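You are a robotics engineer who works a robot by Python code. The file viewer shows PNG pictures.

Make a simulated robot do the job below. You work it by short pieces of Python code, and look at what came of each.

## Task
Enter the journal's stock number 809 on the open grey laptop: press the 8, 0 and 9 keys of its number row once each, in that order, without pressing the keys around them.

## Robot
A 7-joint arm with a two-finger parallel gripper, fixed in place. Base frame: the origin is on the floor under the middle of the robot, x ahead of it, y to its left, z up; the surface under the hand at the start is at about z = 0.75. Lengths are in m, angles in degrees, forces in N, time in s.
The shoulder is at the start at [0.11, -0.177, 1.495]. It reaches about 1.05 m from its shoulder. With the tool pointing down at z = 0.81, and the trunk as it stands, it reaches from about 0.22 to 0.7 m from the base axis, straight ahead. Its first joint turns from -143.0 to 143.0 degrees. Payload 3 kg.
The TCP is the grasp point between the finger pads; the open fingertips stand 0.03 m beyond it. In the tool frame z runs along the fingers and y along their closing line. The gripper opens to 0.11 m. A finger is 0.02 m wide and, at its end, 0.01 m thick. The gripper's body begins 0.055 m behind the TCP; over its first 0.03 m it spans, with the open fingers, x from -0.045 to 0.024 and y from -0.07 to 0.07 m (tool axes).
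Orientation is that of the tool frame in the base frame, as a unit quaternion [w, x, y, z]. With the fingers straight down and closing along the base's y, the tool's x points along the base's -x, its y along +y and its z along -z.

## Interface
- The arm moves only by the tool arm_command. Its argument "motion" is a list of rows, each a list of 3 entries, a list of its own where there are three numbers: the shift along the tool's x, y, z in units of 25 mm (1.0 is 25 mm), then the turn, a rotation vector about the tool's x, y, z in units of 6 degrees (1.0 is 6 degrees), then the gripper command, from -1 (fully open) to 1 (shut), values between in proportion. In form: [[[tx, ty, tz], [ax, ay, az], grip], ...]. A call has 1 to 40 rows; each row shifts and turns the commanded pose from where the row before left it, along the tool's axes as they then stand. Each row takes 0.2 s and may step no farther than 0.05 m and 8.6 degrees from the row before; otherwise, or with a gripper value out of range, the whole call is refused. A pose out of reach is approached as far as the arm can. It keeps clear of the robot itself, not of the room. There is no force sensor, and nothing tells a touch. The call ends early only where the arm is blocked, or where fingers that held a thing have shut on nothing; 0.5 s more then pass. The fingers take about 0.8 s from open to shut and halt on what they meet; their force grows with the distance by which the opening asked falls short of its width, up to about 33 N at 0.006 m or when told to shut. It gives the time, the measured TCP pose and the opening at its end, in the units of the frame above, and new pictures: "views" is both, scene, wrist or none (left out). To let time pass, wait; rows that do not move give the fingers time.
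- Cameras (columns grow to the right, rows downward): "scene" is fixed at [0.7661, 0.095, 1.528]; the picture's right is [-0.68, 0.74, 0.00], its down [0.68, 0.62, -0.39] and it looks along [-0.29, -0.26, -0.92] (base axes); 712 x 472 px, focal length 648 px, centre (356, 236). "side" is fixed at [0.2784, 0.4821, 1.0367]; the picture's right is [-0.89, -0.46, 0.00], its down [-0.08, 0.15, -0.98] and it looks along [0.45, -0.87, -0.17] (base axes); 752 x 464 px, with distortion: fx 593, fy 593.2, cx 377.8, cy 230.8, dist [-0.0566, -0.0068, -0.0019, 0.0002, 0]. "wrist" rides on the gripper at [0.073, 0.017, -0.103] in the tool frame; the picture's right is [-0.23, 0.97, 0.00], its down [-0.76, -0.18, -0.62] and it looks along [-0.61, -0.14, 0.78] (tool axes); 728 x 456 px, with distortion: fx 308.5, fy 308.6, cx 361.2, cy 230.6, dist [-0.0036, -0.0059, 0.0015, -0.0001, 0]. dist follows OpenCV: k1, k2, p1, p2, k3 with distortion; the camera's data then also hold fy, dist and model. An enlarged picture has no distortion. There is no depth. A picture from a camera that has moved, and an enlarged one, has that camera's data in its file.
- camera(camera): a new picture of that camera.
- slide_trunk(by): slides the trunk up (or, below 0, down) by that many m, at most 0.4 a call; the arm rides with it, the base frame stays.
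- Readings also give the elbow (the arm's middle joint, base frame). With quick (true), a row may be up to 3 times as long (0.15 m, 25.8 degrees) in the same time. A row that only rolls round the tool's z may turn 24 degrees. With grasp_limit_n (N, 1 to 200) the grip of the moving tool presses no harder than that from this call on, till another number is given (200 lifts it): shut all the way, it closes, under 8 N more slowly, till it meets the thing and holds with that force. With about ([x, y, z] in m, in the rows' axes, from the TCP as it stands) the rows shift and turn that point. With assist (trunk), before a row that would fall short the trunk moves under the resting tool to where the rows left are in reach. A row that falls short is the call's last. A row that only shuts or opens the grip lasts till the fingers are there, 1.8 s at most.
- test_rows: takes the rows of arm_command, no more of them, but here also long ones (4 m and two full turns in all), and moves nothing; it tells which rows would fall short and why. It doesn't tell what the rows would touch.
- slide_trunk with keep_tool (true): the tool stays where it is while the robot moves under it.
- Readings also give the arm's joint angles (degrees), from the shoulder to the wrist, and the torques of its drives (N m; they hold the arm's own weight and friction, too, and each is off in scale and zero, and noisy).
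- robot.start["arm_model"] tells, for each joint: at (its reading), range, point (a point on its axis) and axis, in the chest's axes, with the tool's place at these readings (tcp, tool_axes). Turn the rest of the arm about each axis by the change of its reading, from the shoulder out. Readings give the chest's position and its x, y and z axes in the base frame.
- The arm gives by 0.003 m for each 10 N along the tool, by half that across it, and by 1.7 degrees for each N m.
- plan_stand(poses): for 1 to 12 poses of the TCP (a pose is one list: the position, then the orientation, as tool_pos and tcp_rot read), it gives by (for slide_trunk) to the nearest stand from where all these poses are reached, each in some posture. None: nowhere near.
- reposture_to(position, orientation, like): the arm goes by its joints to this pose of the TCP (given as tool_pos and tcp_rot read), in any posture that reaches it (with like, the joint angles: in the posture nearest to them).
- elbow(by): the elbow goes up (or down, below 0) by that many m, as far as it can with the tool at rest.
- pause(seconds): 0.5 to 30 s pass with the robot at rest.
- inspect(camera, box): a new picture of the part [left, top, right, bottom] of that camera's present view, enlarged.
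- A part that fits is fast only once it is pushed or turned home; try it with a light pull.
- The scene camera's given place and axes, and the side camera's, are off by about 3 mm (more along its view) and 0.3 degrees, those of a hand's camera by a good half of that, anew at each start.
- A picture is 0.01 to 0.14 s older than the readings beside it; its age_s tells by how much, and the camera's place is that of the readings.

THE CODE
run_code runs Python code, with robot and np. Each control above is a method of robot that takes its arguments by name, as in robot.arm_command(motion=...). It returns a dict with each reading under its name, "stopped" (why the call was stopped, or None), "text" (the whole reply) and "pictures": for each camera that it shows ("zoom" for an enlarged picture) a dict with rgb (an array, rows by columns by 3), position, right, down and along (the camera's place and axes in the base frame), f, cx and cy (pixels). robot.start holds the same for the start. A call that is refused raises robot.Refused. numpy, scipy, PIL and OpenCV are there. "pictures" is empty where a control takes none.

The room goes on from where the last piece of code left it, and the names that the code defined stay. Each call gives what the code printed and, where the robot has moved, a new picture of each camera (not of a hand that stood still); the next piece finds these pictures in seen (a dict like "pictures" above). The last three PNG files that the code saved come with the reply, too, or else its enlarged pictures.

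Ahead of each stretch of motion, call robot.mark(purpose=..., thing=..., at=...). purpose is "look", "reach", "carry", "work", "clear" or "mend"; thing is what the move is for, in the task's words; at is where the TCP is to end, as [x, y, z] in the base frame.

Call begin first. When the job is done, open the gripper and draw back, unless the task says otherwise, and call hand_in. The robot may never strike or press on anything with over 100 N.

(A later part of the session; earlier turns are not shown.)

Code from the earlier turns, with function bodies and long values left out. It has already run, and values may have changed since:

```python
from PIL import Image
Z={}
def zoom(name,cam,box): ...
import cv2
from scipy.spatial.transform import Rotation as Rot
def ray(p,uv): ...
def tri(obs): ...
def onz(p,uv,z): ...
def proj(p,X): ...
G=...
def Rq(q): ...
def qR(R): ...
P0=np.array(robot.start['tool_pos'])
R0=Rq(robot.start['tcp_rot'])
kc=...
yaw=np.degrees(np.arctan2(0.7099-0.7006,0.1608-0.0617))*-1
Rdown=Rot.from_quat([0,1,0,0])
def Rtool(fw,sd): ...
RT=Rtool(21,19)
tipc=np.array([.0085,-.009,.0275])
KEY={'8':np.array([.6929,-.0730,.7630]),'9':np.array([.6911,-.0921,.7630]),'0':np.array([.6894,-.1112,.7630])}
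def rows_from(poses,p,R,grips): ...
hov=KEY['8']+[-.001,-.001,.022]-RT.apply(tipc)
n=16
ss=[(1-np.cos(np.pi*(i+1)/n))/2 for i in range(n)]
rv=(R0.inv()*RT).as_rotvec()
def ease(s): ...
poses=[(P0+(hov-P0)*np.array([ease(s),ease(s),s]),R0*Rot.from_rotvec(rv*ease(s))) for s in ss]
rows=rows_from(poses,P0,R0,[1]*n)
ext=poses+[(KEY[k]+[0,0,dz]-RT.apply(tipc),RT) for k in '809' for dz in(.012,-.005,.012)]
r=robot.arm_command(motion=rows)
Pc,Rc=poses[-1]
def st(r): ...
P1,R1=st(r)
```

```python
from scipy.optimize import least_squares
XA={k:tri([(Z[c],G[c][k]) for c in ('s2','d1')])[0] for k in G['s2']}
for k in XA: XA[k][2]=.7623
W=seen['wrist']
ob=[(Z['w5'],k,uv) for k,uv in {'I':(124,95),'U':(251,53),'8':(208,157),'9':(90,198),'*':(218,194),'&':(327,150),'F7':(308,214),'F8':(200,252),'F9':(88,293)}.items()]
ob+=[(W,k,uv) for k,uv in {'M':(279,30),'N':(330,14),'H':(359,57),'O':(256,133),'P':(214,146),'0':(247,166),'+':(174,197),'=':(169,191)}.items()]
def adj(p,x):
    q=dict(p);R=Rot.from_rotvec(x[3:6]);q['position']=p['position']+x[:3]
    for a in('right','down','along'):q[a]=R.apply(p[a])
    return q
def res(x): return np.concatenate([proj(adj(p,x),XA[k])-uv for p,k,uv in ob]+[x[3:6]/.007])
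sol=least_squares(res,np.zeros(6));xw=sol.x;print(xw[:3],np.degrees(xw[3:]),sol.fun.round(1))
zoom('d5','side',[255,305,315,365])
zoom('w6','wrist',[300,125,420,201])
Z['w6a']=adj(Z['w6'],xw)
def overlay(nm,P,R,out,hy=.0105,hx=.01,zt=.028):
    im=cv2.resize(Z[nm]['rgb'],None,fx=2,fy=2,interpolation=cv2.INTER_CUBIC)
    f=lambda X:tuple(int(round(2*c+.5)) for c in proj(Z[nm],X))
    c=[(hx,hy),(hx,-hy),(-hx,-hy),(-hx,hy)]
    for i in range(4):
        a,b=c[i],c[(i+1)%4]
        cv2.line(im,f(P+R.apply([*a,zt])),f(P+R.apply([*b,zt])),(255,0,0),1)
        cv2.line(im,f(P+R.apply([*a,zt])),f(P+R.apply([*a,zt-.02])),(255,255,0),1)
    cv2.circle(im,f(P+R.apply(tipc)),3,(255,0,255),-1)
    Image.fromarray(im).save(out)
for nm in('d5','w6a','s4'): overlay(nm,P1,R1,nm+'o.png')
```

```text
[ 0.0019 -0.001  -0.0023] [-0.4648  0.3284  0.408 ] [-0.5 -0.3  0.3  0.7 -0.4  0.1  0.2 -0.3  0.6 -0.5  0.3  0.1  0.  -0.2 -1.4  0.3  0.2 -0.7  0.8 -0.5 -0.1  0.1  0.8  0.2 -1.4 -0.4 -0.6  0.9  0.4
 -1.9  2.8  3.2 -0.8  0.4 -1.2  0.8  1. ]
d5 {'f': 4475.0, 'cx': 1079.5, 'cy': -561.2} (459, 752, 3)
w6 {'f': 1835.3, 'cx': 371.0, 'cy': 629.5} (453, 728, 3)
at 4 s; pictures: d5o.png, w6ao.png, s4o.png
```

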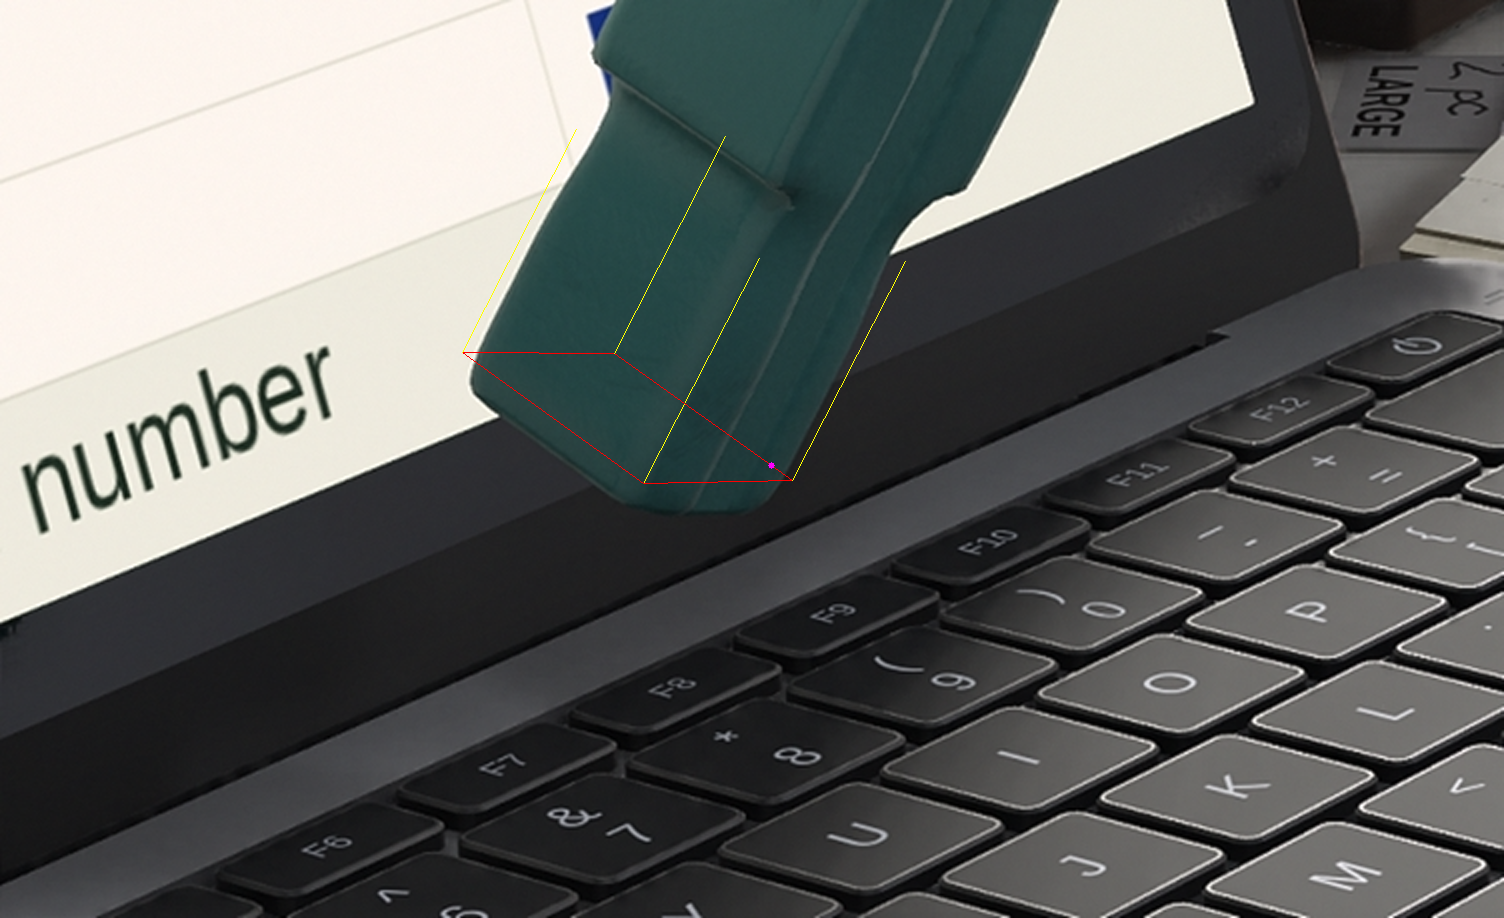

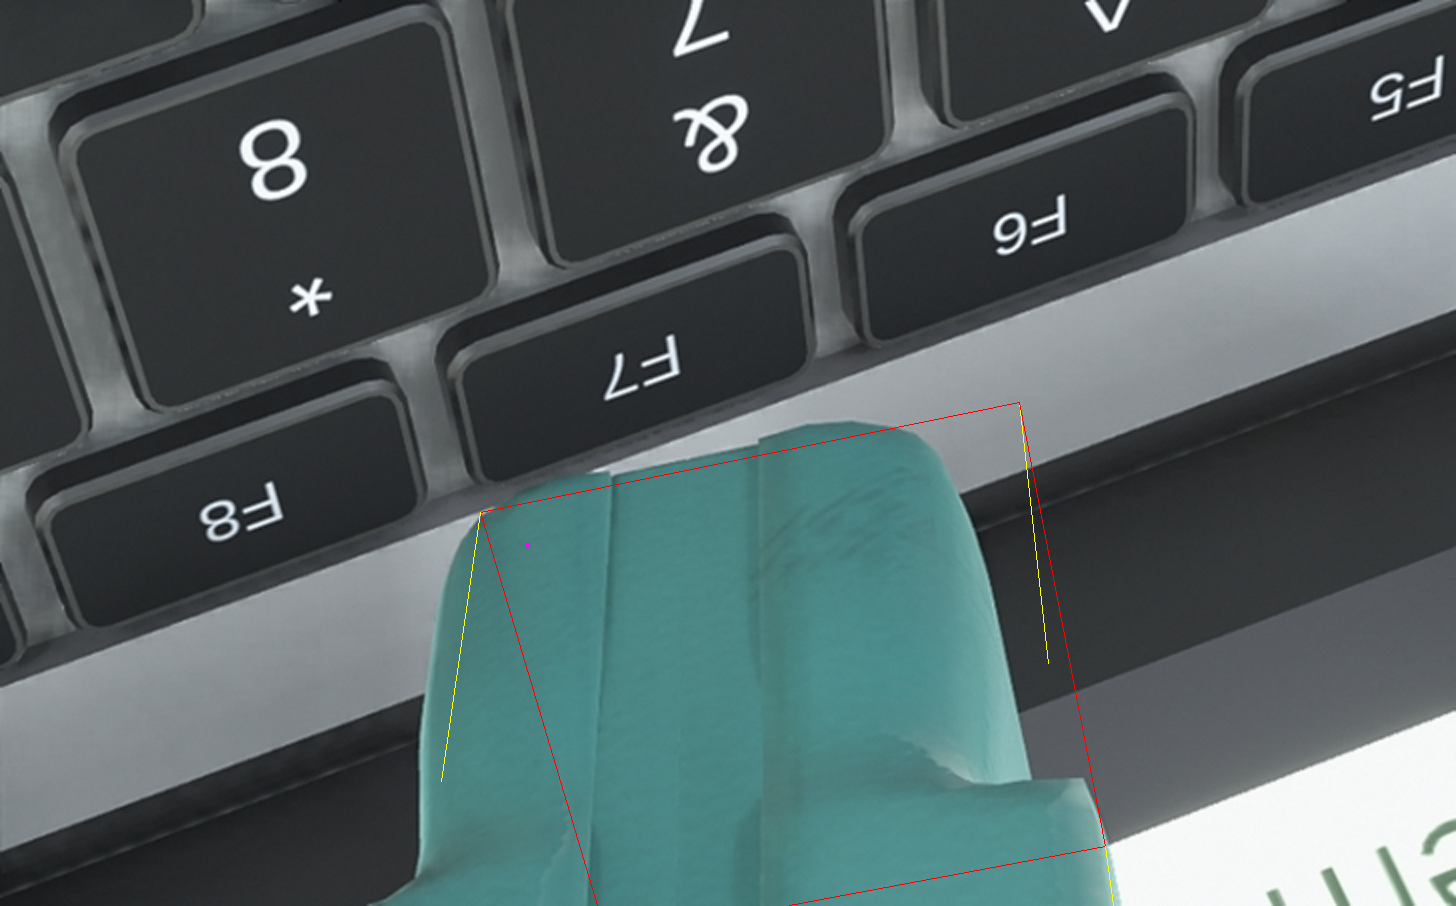

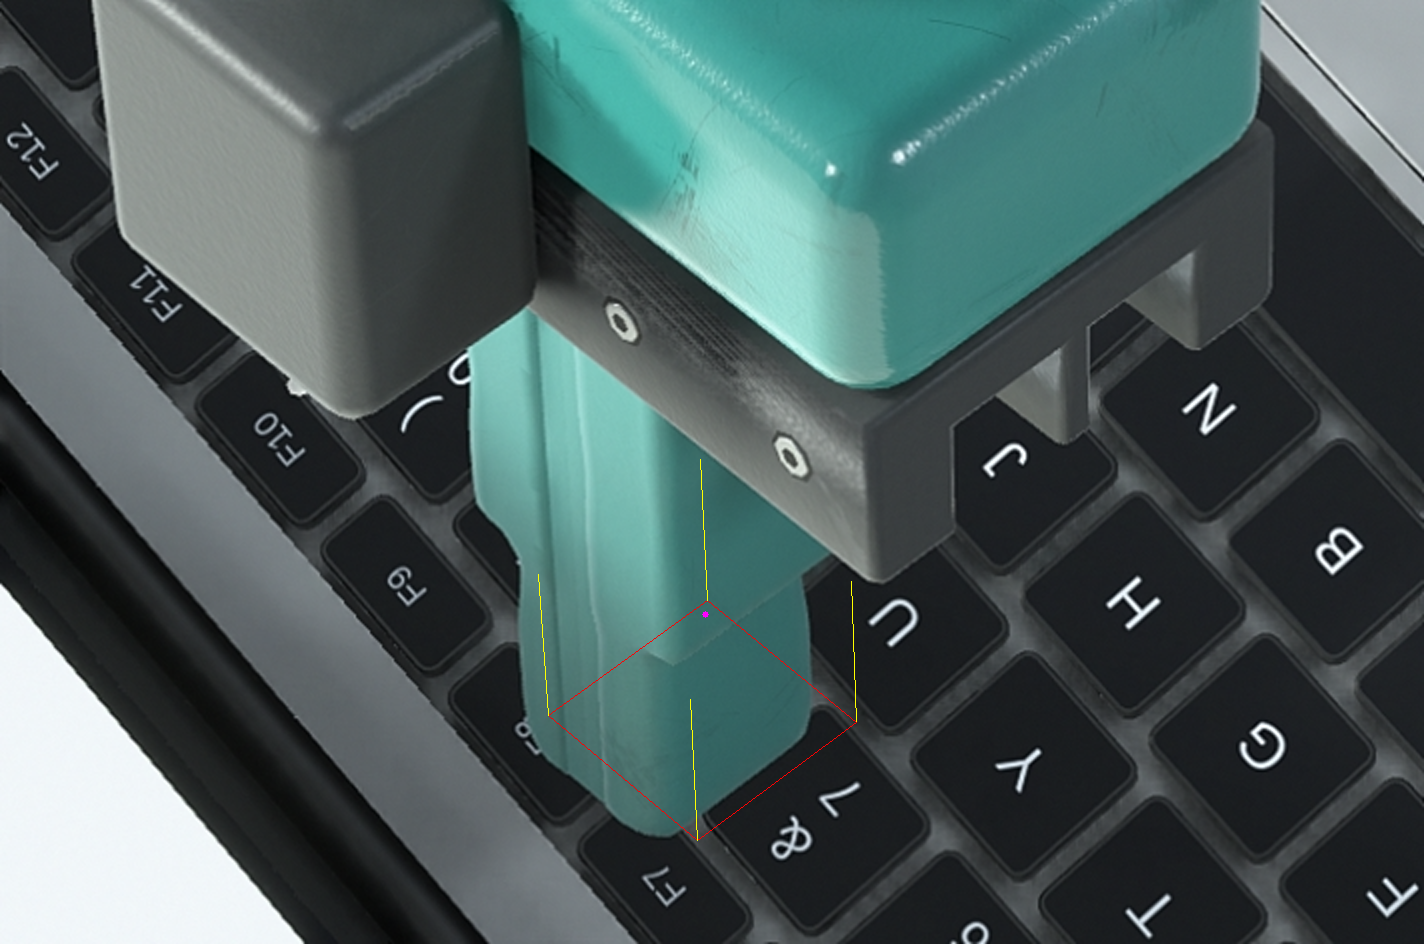

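```python
fo=[('w6a',(1,-1),(613,474)),('w6a',(1,1),(759,444)),('d5',(1,1),(683,514)),('d5',(1,-1),(724,512)),('s4',(-1,-1),(566,770)),('s4',(-1,1),(605,802))]
def res2(x):
    out=[]
    for nm,(sx,sy),uv in fo:
        X=P1+x[:3]+R1.apply([sx*x[3],sy*x[4],.028]);o,d=ray(Z[nm],np.array(uv)/2-.25)
        out+=list(np.cross(X-o,d)*1000)
    return np.array(out)
s2=least_squares(res2,[0,0,0,.01,.003]);print(s2.x,s2.fun.round(2))
off=s2.x[:3]
KA={k:np.mean([onz(Z['s2'],uv,.7623) for uv in v],0) for k,v in kc.items()}
Rk=Rot.from_euler('z',yaw,degrees=True)
for t in([.0098,-.003,.028],[.0098,.003,.028],[.009,-.007,.028],[.0075,-.009,.0275],[.01,-.0105,.028],[.01,.0105,.028],[-.01,-.0105,.028]):
    print(t,1000*Rk.inv().apply(P1+off+R1.apply(t)-KA['8']))
# key height
print(1000*Rk.inv().apply(onz(Z['w6a'],(135,107),.7623)-KA['8']))
a=onz(Z['w6a'],(125,31),.7623); 
for h in (0,.001,.0015,.002,.003): print(h,2*proj(Z['w6a'],a-[0,0,h]))
```

```text
[ 0.0028 -0.0021 -0.0036  0.01    0.0029] [ 0.22  0.15  0.25  0.32  0.12  0.36  0.17 -0.02  0.33  0.1  -0.05  0.28 -0.53  0.1   0.02 -0.74  0.15  0.02]
[0.0098, -0.003, 0.028] [-1.7913  6.2005 22.5483]
[0.0098, 0.003, 0.028] [-2.4918 11.8723 24.3759]
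[0.009, -0.007, 0.028] [-0.5764  2.4202 21.6136]
[0.0075, -0.009, 0.0275] [ 0.8922  0.3684 21.9784]
[0.01, -0.0105, 0.028] [-1.1028 -0.8895 20.1929]
[0.01, 0.0105, 0.028] [-3.5543 18.9618 26.5894]
[-0.01, -0.0105, 0.028] [17.5975 -0.8654 27.2852]
[-0.5507 -0.8718  0.    ]
0 [249.8431  62.1879]
0.001 [242.6214  47.6268]
0.0015 [239.0294  40.3843]
0.002 [235.4499  33.167 ]
0.003 [228.3281  18.8073]
at 4 s; pictures: none, as the robot has not moved
```

```python
low=np.array([.009,-.007,.028])
# commanded TCP -> true lowest point (camera frame A)
cA=P1+off+R1.apply(low)-Pc
aim=Rk.apply([-.0015,-.001,0])
def tgt(k,h): return KA[k]+aim+[0,0,h]-cA
def go(pts,views=None):
    global Pc
    rows=rows_from([(np.array(p),Rc) for p in pts],Pc,Rc,[1]*len(pts))
    r=robot.arm_command(motion=rows);Pc=np.array(pts[-1]);print(r['text']);print('stopped',r['stopped']);return r
T=tgt('8',.006)
robot.mark(purpose='reach',thing='8 key of the laptop',at=T.tolist())
a=Pc.copy()
r=go([a+(T-a)*np.array([sx,sx,sz]) for sx,sz in((.45,.3),(.85,.7),(1,1))])
P2,R2=st(r)
def look(tag,P,R,wbox=[280,120,400,196]):
    zoom('d'+tag,'side',[255,315,315,375]);zoom('w'+tag,'wrist',wbox);zoom('s'+tag,'scene',[235,300,353,378])
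    overlay('d'+tag,P,R,'do.png');overlay('s'+tag,P,R,'so.png')
    Image.fromarray(cv2.resize(Z['w'+tag]['rgb'],None,fx=2,fy=2,interpolation=cv2.INTER_CUBIC)).save('wo.png')
look('7',P2+off,R2)
```

```text
time_s: 5.1
tool_pos: [0.6877, -0.0757, 0.801]
tcp_rot: [0.184, 0.015, 0.971, 0.153]
opening: 0.0001
joint angles: [37.0, 27.7, -27.7, -14.0, 45.3, -1.9, -25.4]
joint torques: [-0.46, 12.07, -0.52, 3.19, 0.11, 0.11, -0.11]
elbow: [0.502, -0.1964, 1.1956]
joints allow a turn about the tool's z of: [270.0, -190.0]
trunk travel left (down, up): [-0.802, 0.088]
chest position: [0.003, -0.0022, 1.4102]
chest axes: [[1.0, 0.0, -0.0021], [0.0, 1.0, 0.0015], [0.0021, -0.0015, 1.0]]
stopped None
err [-0.0005  0.0018  0.0016] [0.0923 0.371  0.0041] tip [ 0.69   -0.0755  0.7709]
d7 {'f': 4475.0, 'cx': 1079.9, 'cy': -637.2} (459, 752, 3)
w7 {'f': 1835.3, 'cx': 490.3, 'cy': 659.3} (453, 728, 3)
s7 {'f': 3912.4, 'cx': 730.1, 'cy': -385.5} (472, 712, 3)
at 5 s; pictures: scene, wrist, side, do.png, so.png, wo.png
```

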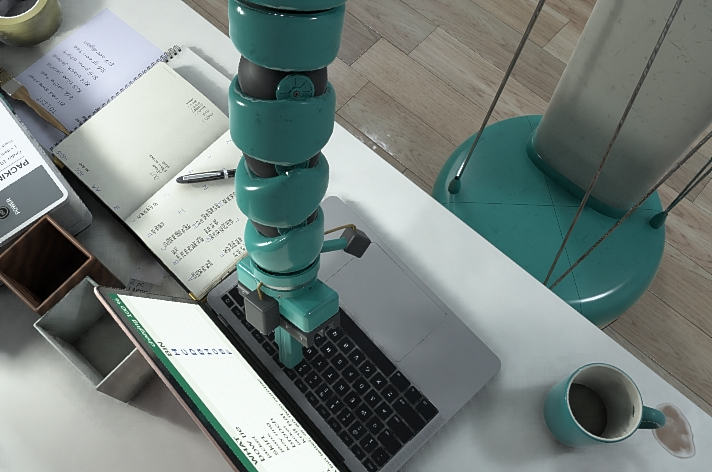

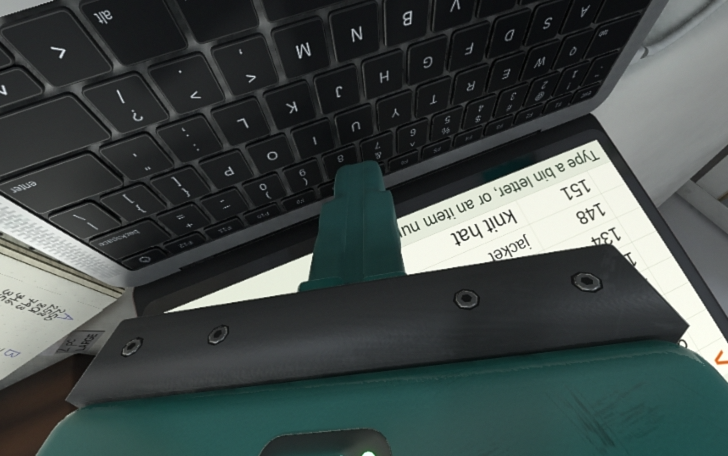

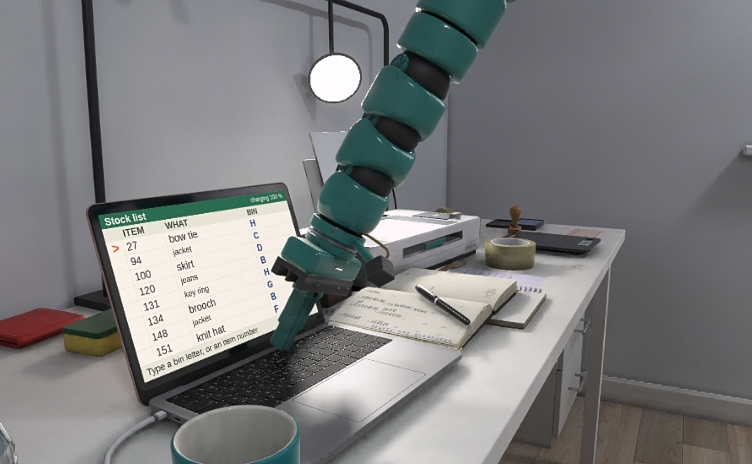

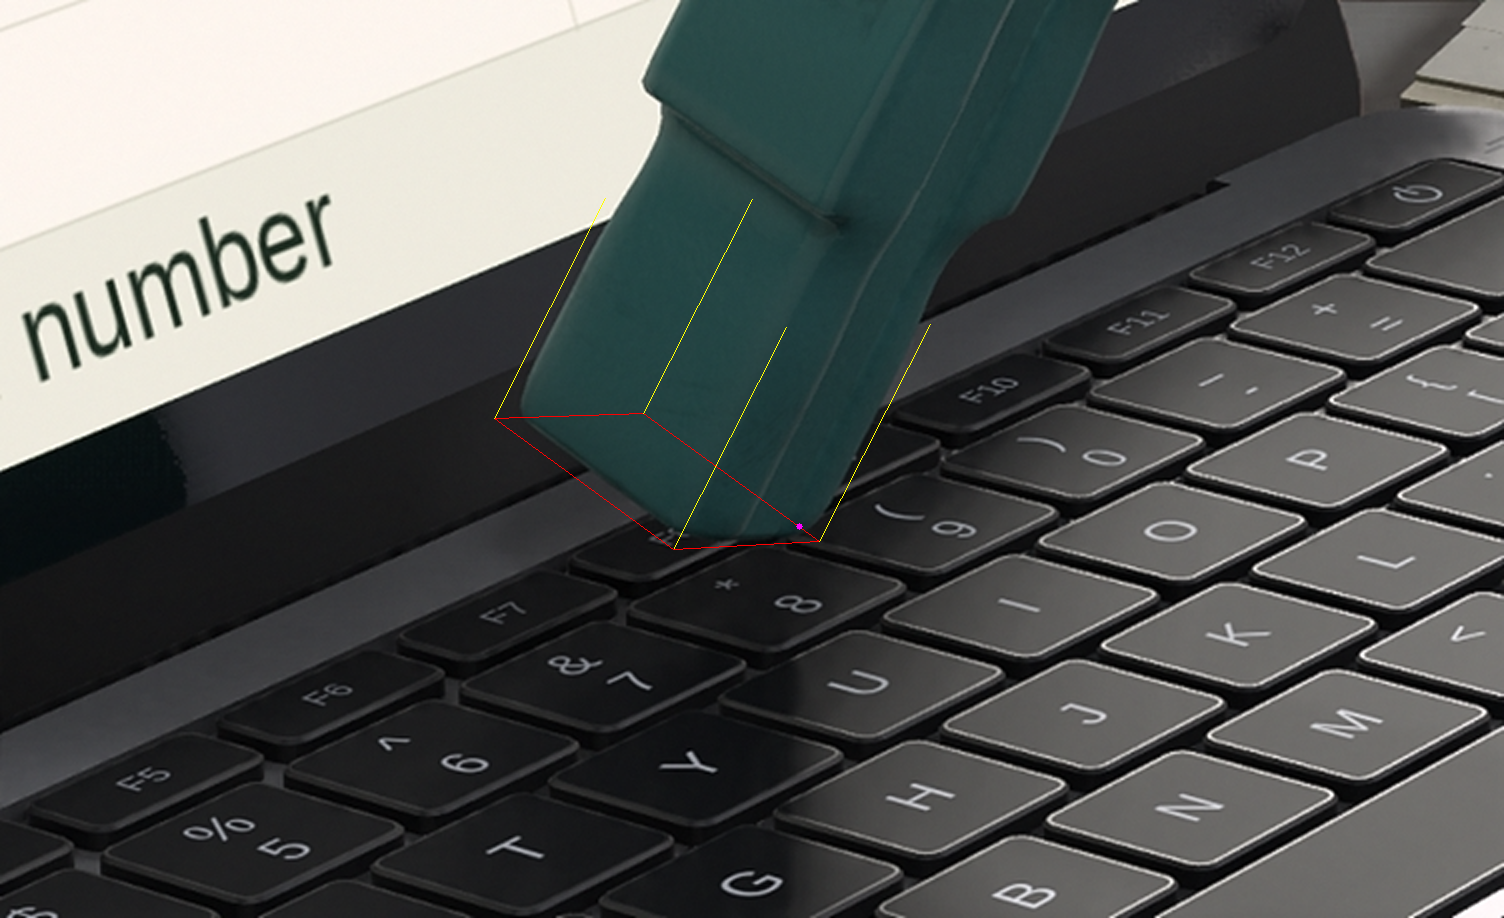

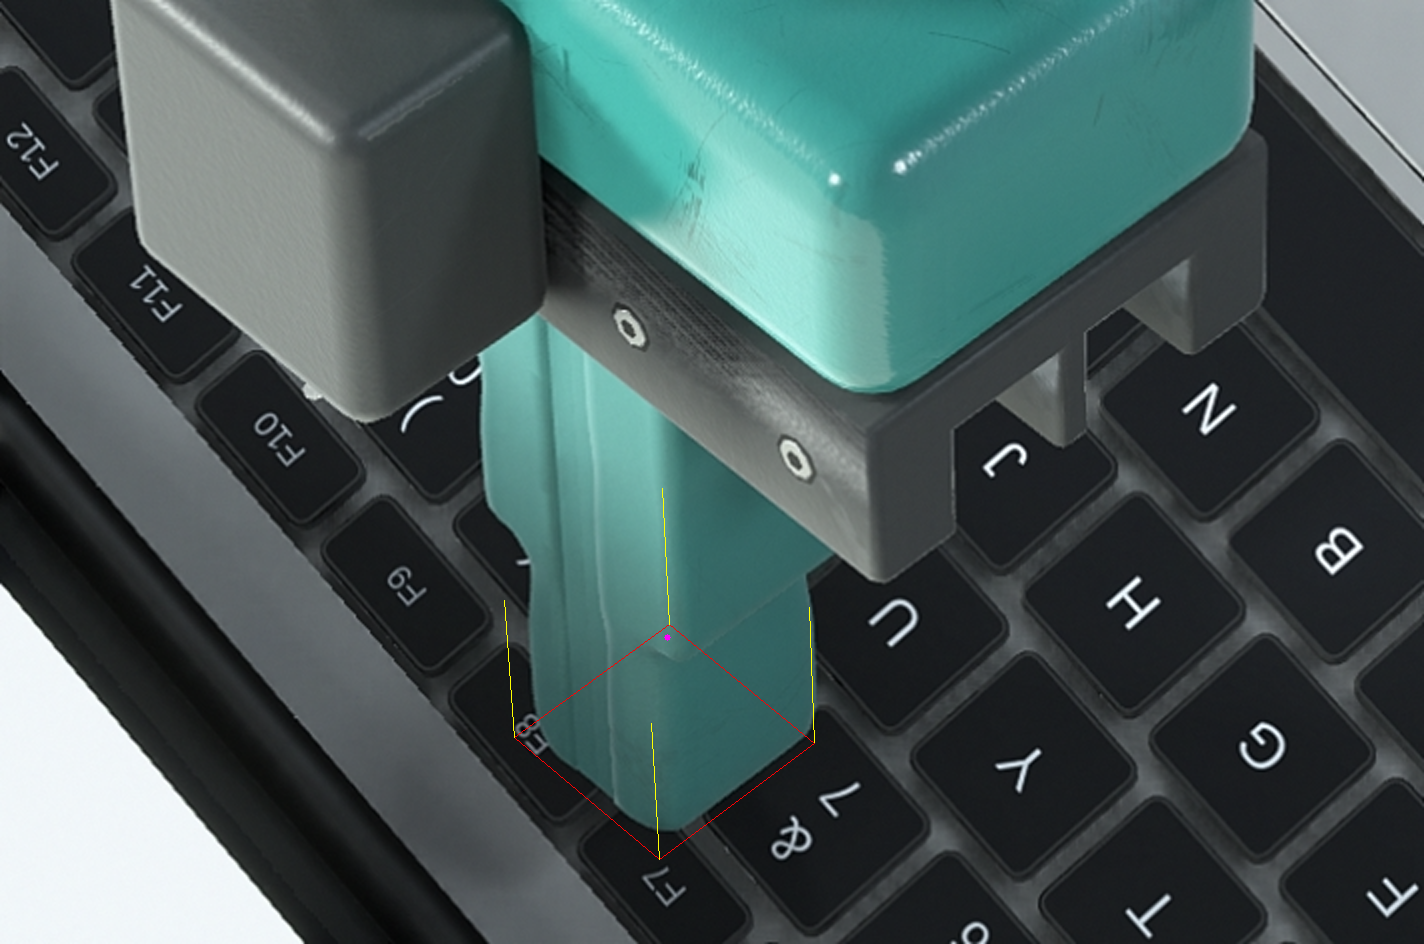

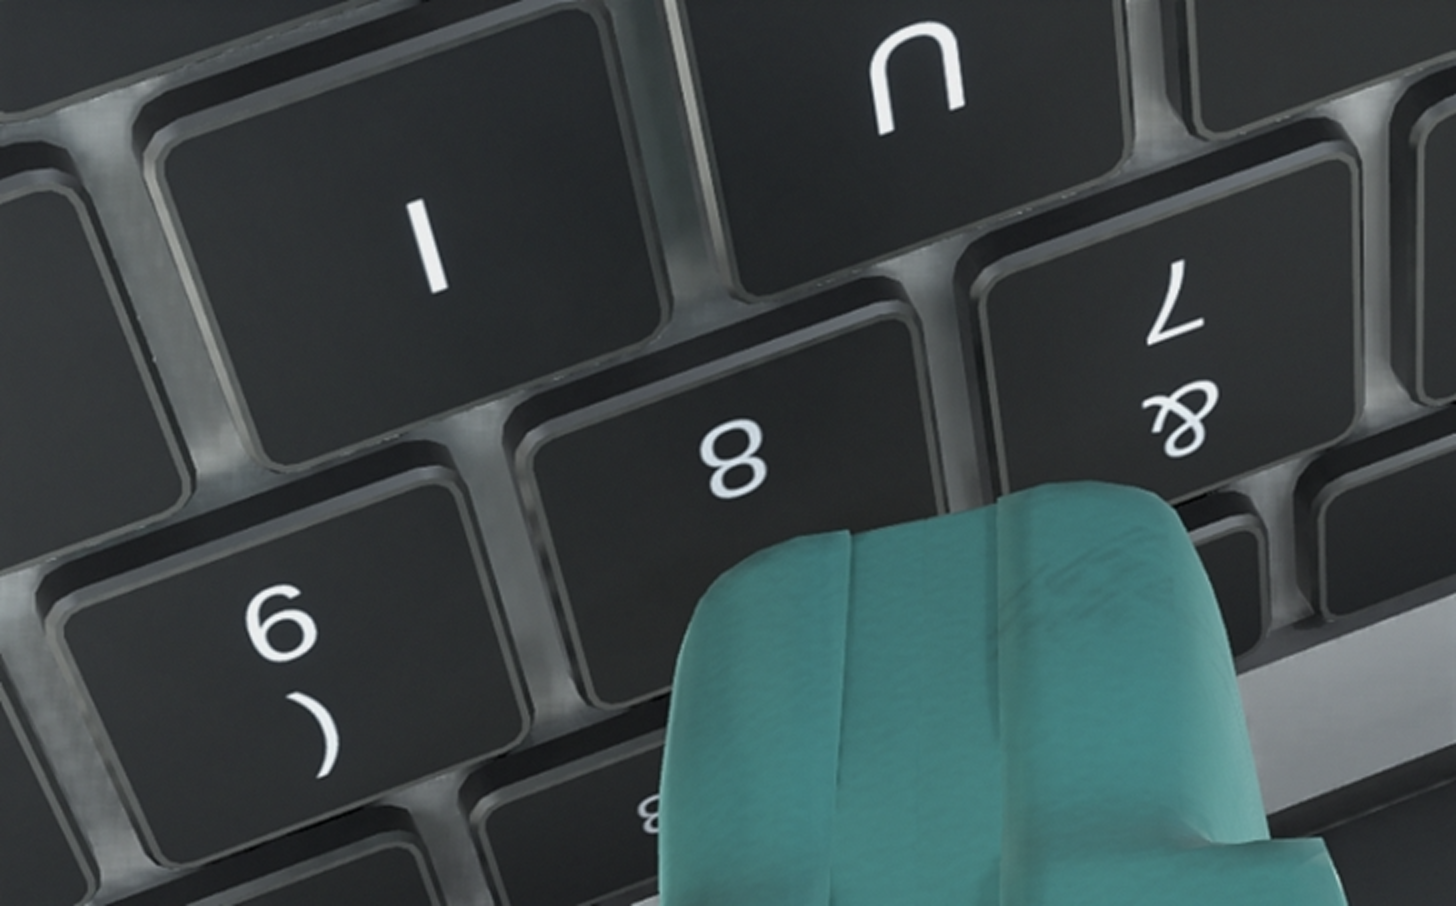

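```python
W=seen['wrist']
ob=[(Z['w7'],k,np.array(uv)/2-.25) for k,uv in {'I':(427,246),'U':(917,73),'8':(733,458),'9':(282,622),'&':(1183,417)}.items()]
ob+=[(W,k,uv) for k,uv in {'M':(303,50),'N':(357,34),'H':(384,77),'O':(272,156),'P':(229,171),'0':(263,187),'+':(186,221)}.items()]
sol=least_squares(res,np.zeros(6));Z['w7a']=adj(Z['w7'],sol.x);print(sol.x,sol.fun.round(1))
fo=[('w7a',(1,-1),(852,534)),('w7a',(1,1),(998,504)),('d7',(1,1),(738,537)),('d7',(1,-1),(779,535)),('s7',(-1,-1),(576,767)),('s7',(-1,1),(614,799))]
P1,R1=P2,R2
s2=least_squares(res2,[0,0,0,.01,.003]);print(s2.x,s2.fun.round(2))
print(1000*Rk.inv().apply(P1+s2.x[:3]+R1.apply(low)-KA['8']))
```

```text
[ 0.001  -0.0011 -0.0032 -0.0057  0.0011  0.0023] [ 0.  -1.4  1.2  1.8 -0.6  0.1 -0.6 -0.2 -0.3 -0.4 -0.   0.5 -0.7 -0.7  0.4 -0.7 -0.3 -0.8 -0.5 -0.2 -0.1 -0.5  2.7  3.5 -0.8  0.2  0.3]
[ 0.0014 -0.0021 -0.0028  0.0099  0.0029] [-0.03  0.25  0.01  0.05  0.21  0.09 -0.08 -0.17  0.22 -0.08 -0.12  0.13 -0.02  0.02 -0.   -0.21  0.02  0.01]
[-2.2699 -1.3683  5.7977]
at 5 s; pictures: none, as the robot has not moved
```

```python
aim=Rk.apply([-.001,-.001,0])
def tap(k,depth=.0025):
    robot.mark(purpose='work',thing=f'{k} key of the laptop',at=tgt(k,-depth).tolist())
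    return go([tgt(k,h) for h in(.002,-depth,-depth,.003,.008)])
r=tap('8');P2,R2=st(r)
zoom('scr','side',[90,180,390,420]);zoom('wk','wrist',[220,90,620,290])
```

```text
time_s: 6.7
tool_pos: [0.6874, -0.0751, 0.8018]
tcp_rot: [0.184, 0.015, 0.971, 0.153]
opening: 0.0001
joint angles: [37.0, 27.8, -27.9, -14.0, 45.3, -2.0, -25.1]
joint torques: [-0.34, 11.68, -0.52, 3.0, 0.06, 0.24, -0.14]
elbow: [0.5087, -0.1976, 1.1965]
joints allow a turn about the tool's z of: [270.0, -190.0]
trunk travel left (down, up): [-0.802, 0.088]
chest position: [0.003, -0.0022, 1.4102]
chest axes: [[1.0, 0.0, -0.0021], [0.0, 1.0, 0.0015], [0.0021, -0.0015, 1.0]]
stopped None
err [-0.0013  0.0025  0.0004] [0.0923 0.371  0.0041] tip [ 0.6897 -0.0749  0.7717]
scr {'f': 1110.2, 'cx': 640.0, 'cy': 95.8} (459, 752, 3)
wk {'f': 557.0, 'cx': 255.8, 'cy': 301.6} (453, 728, 3)
at 7 s; pictures: scene, wrist, side, scr.png, wk.png
```

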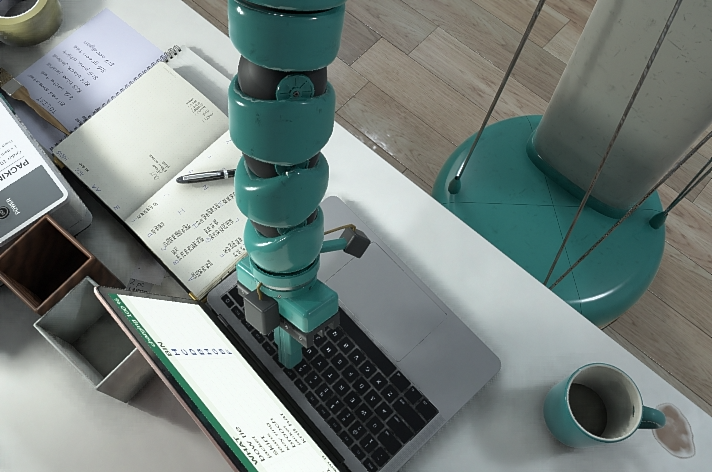

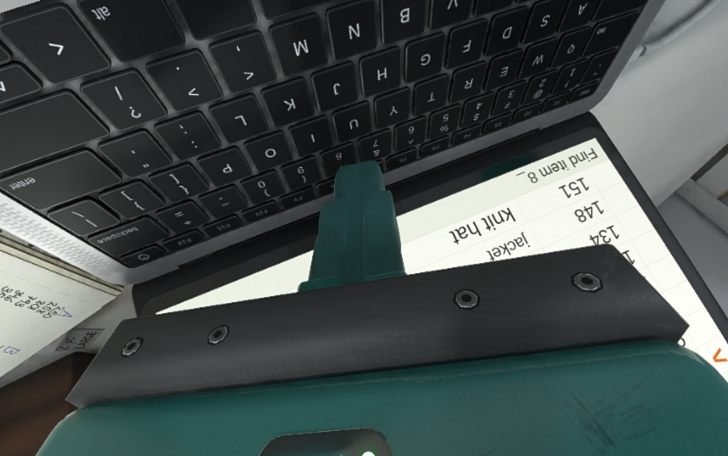

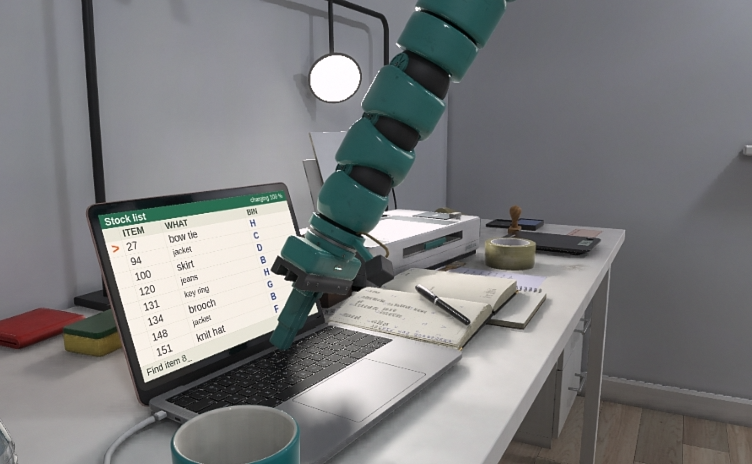

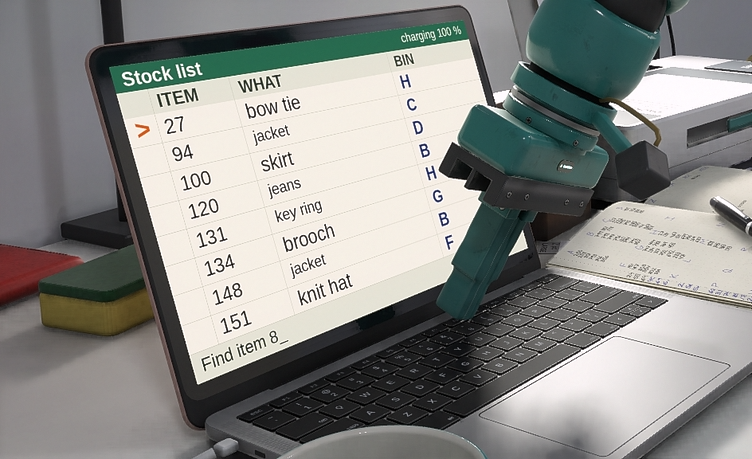

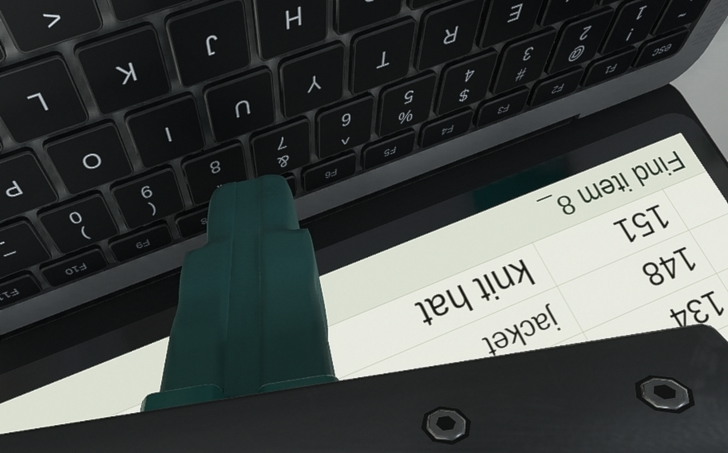

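```python
def over(k,n):
    T=tgt(k,.006);a=Pc.copy()
    robot.mark(purpose='reach',thing=f'{k} key of the laptop',at=T.tolist())
    pts=[]
    for i in range(1,n+1):
        s=(1-np.cos(np.pi*i/n))/2
        pts.append(a+(T-a)*s+[0,0,.004*np.sin(np.pi*i/n)])
    return go(pts)
r=over('0',5);P2,R2=st(r)
look('8',Pc+cA-Rc.apply(low),Rc)
```

```text
time_s: 7.9
tool_pos: [0.6861, -0.1143, 0.8029]
tcp_rot: [0.185, 0.015, 0.971, 0.152]
opening: 0.0001
joint angles: [43.9, 27.5, -29.0, -13.8, 43.3, -2.6, -27.5]
joint torques: [-1.18, 11.69, -1.09, 3.26, 0.08, 0.25, -0.1]
elbow: [0.4983, -0.2291, 1.1969]
joints allow a turn about the tool's z of: [260.0, -190.0]
trunk travel left (down, up): [-0.802, 0.088]
chest position: [0.0026, -0.0026, 1.4107]
chest axes: [[1.0, 0.0001, -0.002], [-0.0001, 1.0, 0.0017], [0.002, -0.0017, 1.0]]
stopped None
err [0.0009 0.0016 0.0035] [ 0.2017  0.2581 -0.0349] tip [ 0.6884 -0.1142  0.7728]
d8 {'f': 4475.0, 'cx': 1079.9, 'cy': -637.2} (459, 752, 3)
w8 {'f': 1835.3, 'cx': 490.3, 'cy': 659.3} (453, 728, 3)
s8 {'f': 3912.4, 'cx': 730.1, 'cy': -385.5} (472, 712, 3)
at 8 s; pictures: scene, wrist, side, do.png, so.png, wo.png
```

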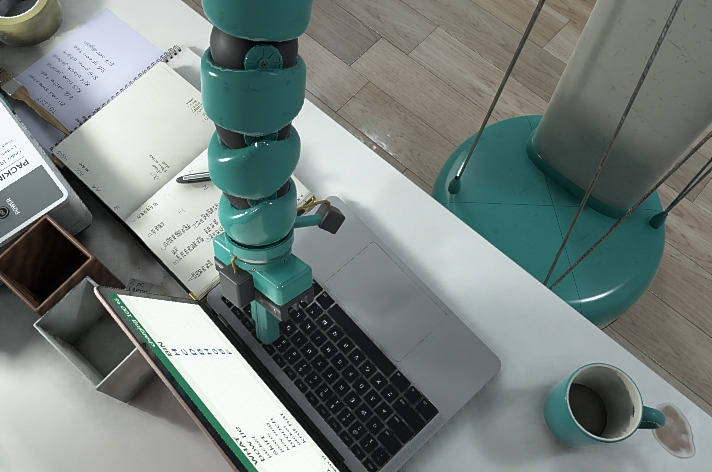

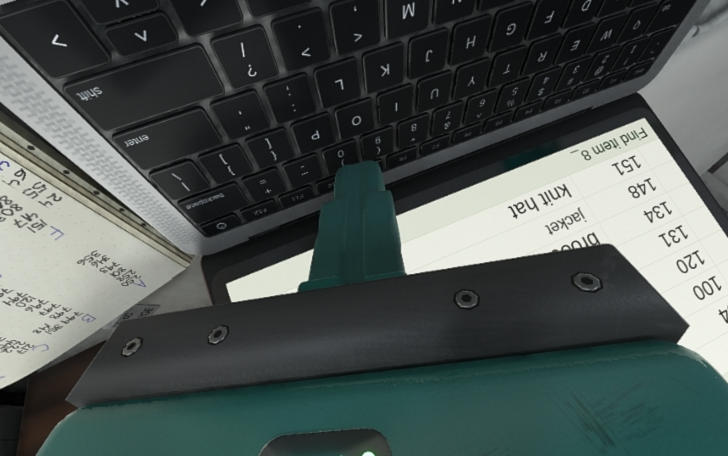

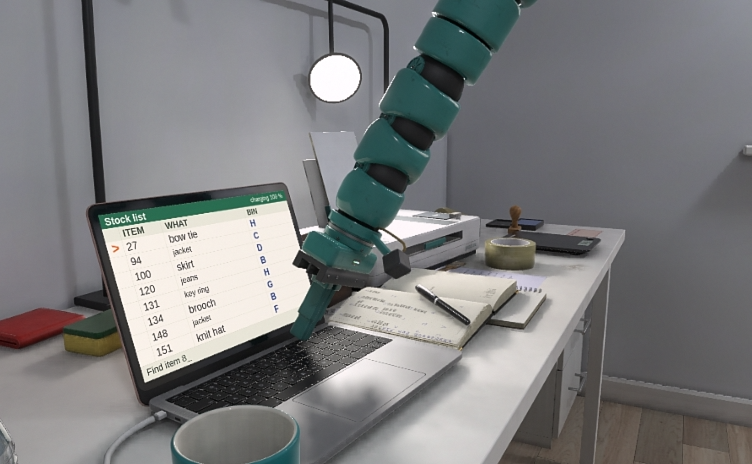

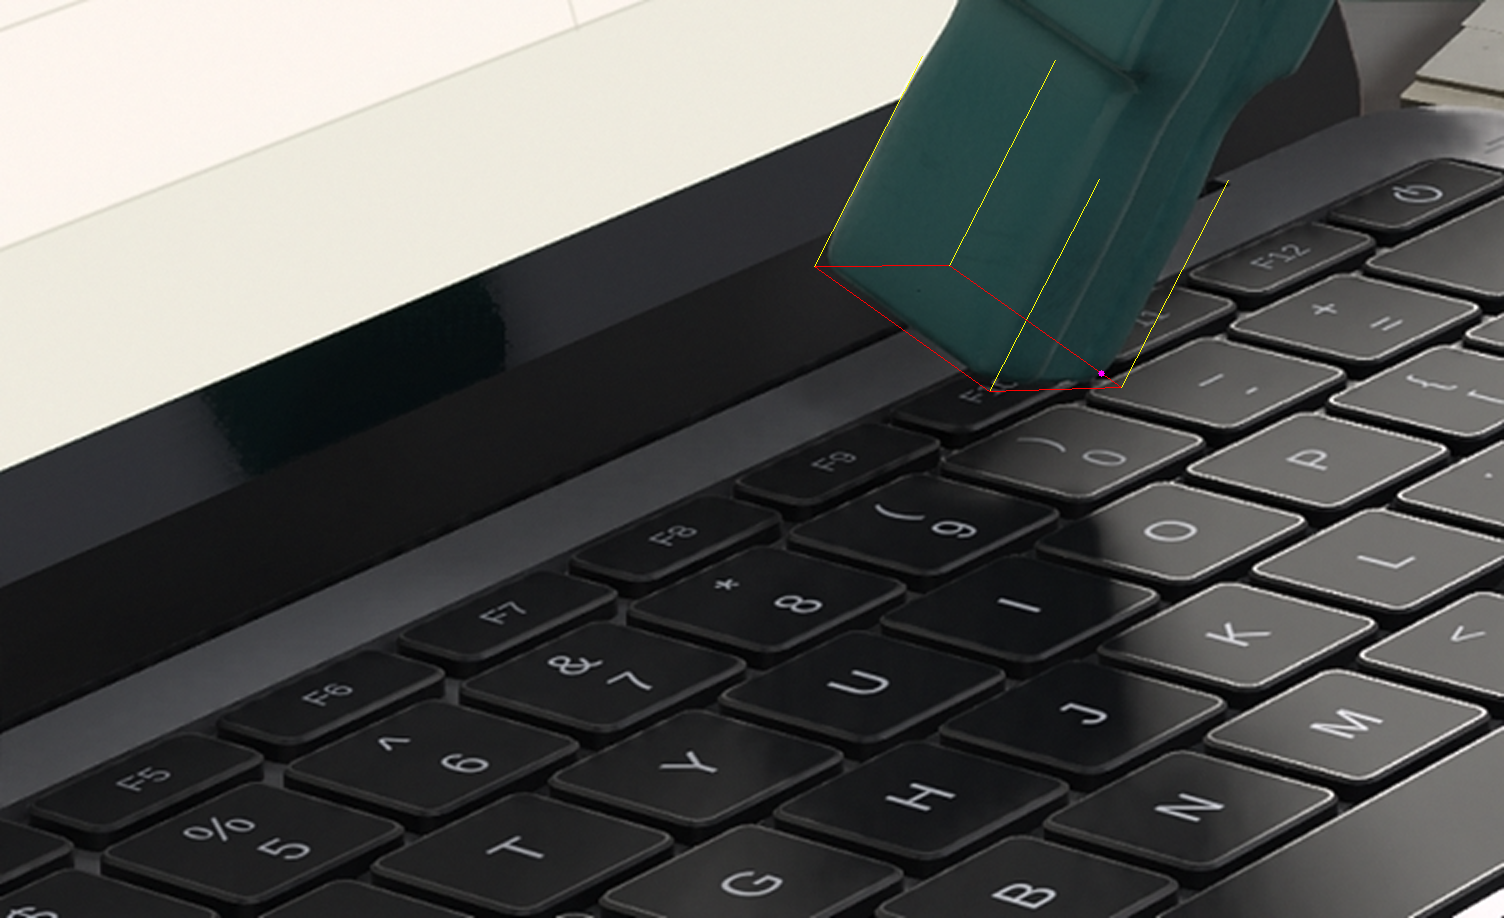

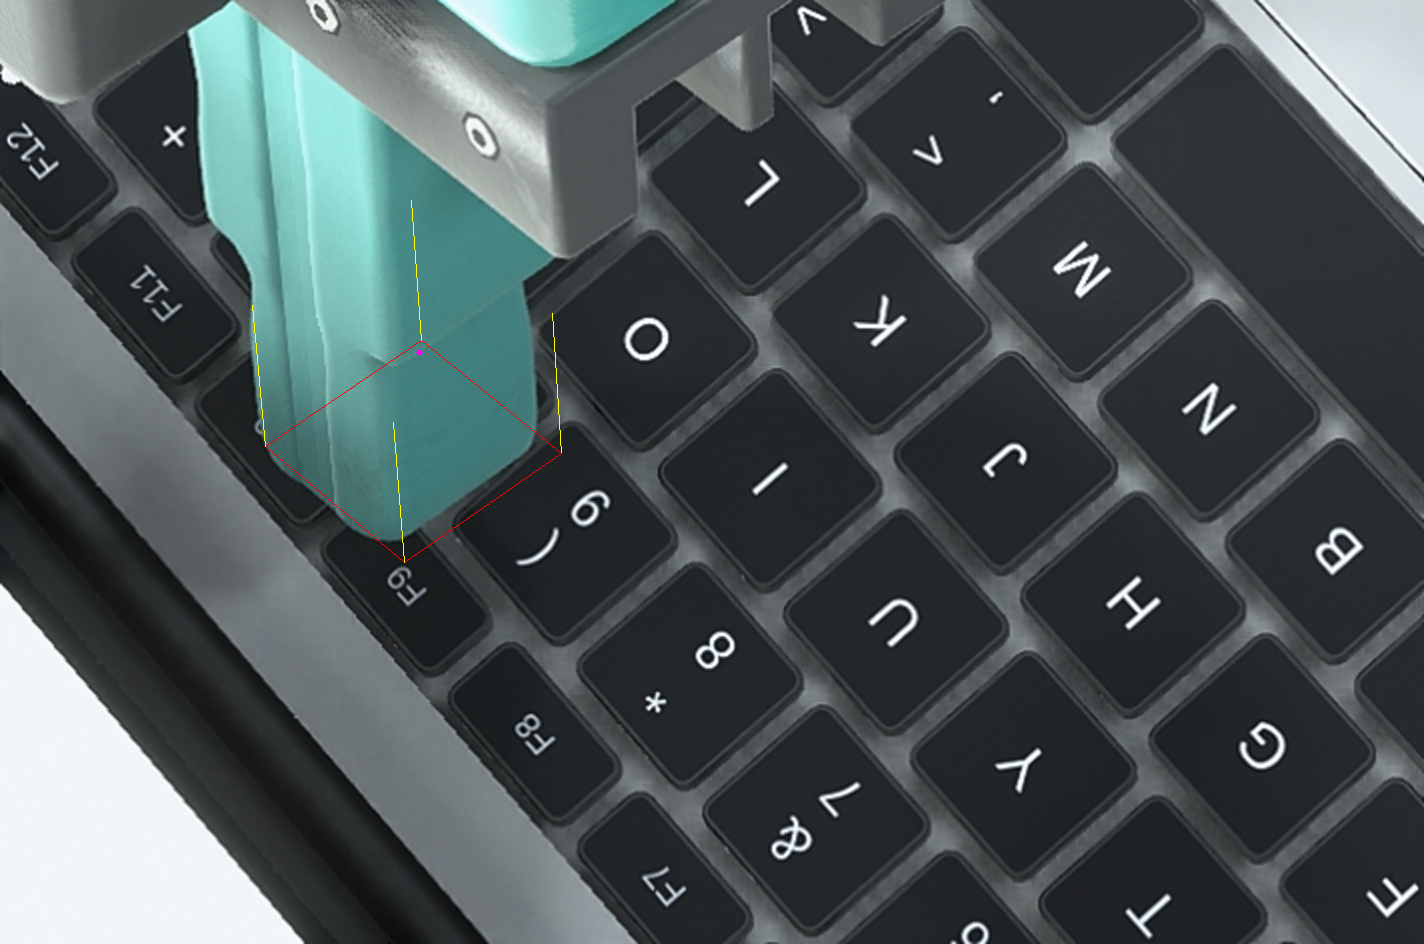

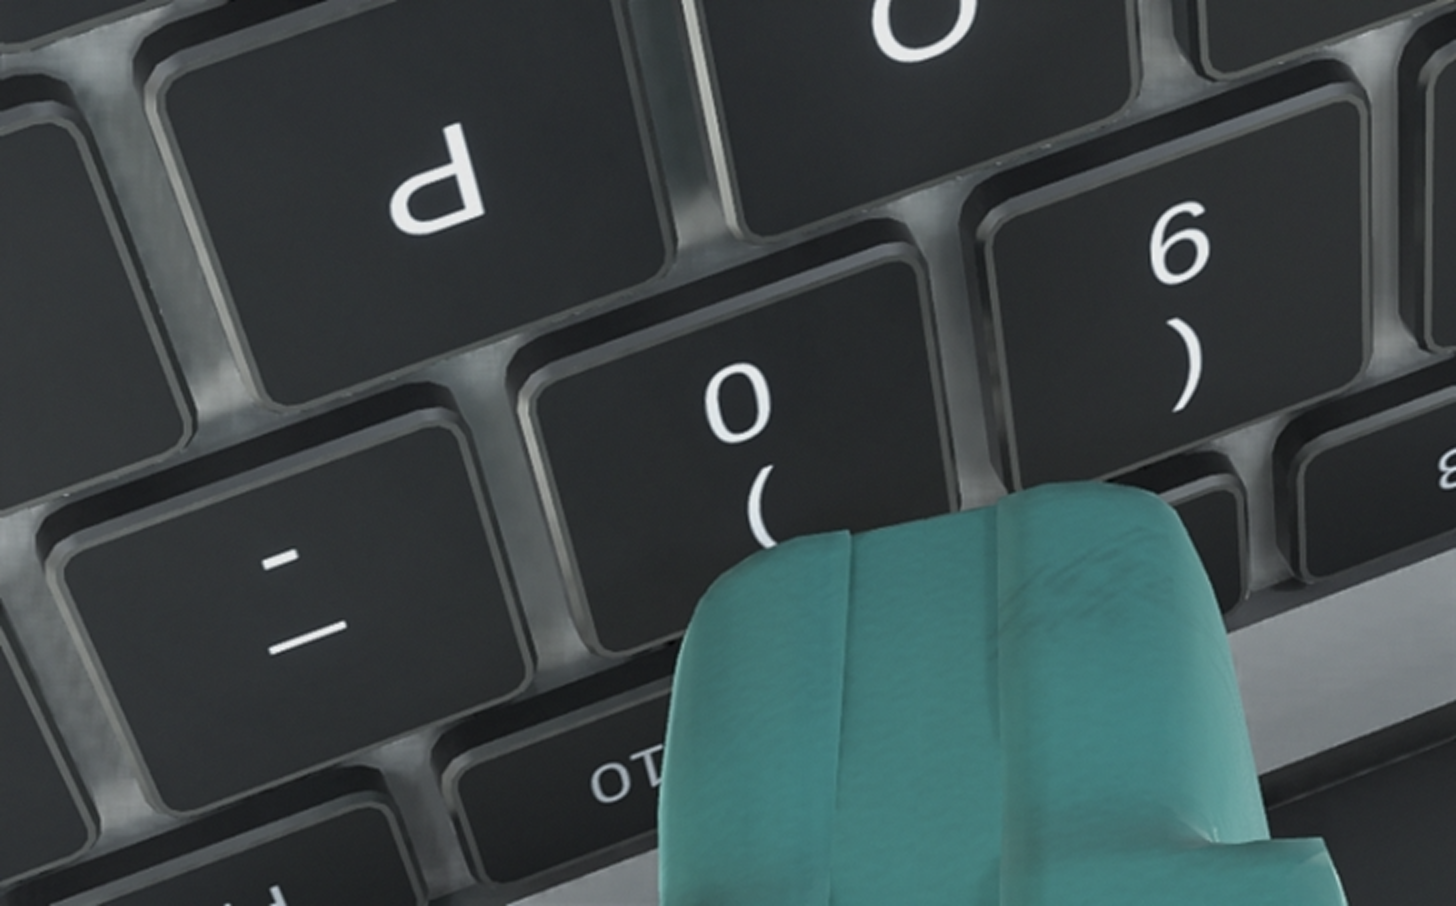

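```python
aim=Rk.apply([-.0016,-.0007,0])
r=tap('0',.0028);P2,R2=st(r)
zoom('scr','side',[90,180,390,420]);zoom('wk','wrist',[280,120,400,196])
```

```text
time_s: 9.4
tool_pos: [0.6837, -0.1128, 0.8025]
tcp_rot: [0.186, 0.015, 0.97, 0.154]
opening: 0.0001
joint angles: [44.5, 27.5, -29.6, -13.8, 43.3, -2.5, -27.2]
joint torques: [-1.36, 11.88, -0.43, 3.58, 0.0, 0.24, -0.19]
elbow: [0.4972, -0.2311, 1.1954]
joints allow a turn about the tool's z of: [260.0, -190.0]
trunk travel left (down, up): [-0.802, 0.088]
chest position: [0.0026, -0.0025, 1.4107]
chest axes: [[1.0, 0.0, -0.002], [0.0, 1.0, 0.0016], [0.002, -0.0016, 1.0]]
stopped None
err [-0.0009  0.0027  0.0011] [-0.04    0.1291 -0.0079] tip [ 0.6861 -0.1126  0.7724]
scr {'f': 1110.2, 'cx': 640.0, 'cy': 95.8} (459, 752, 3)
wk {'f': 1835.3, 'cx': 490.3, 'cy': 659.3} (453, 728, 3)
at 9 s; pictures: scene, wrist, side, scr.png, wk.png
```

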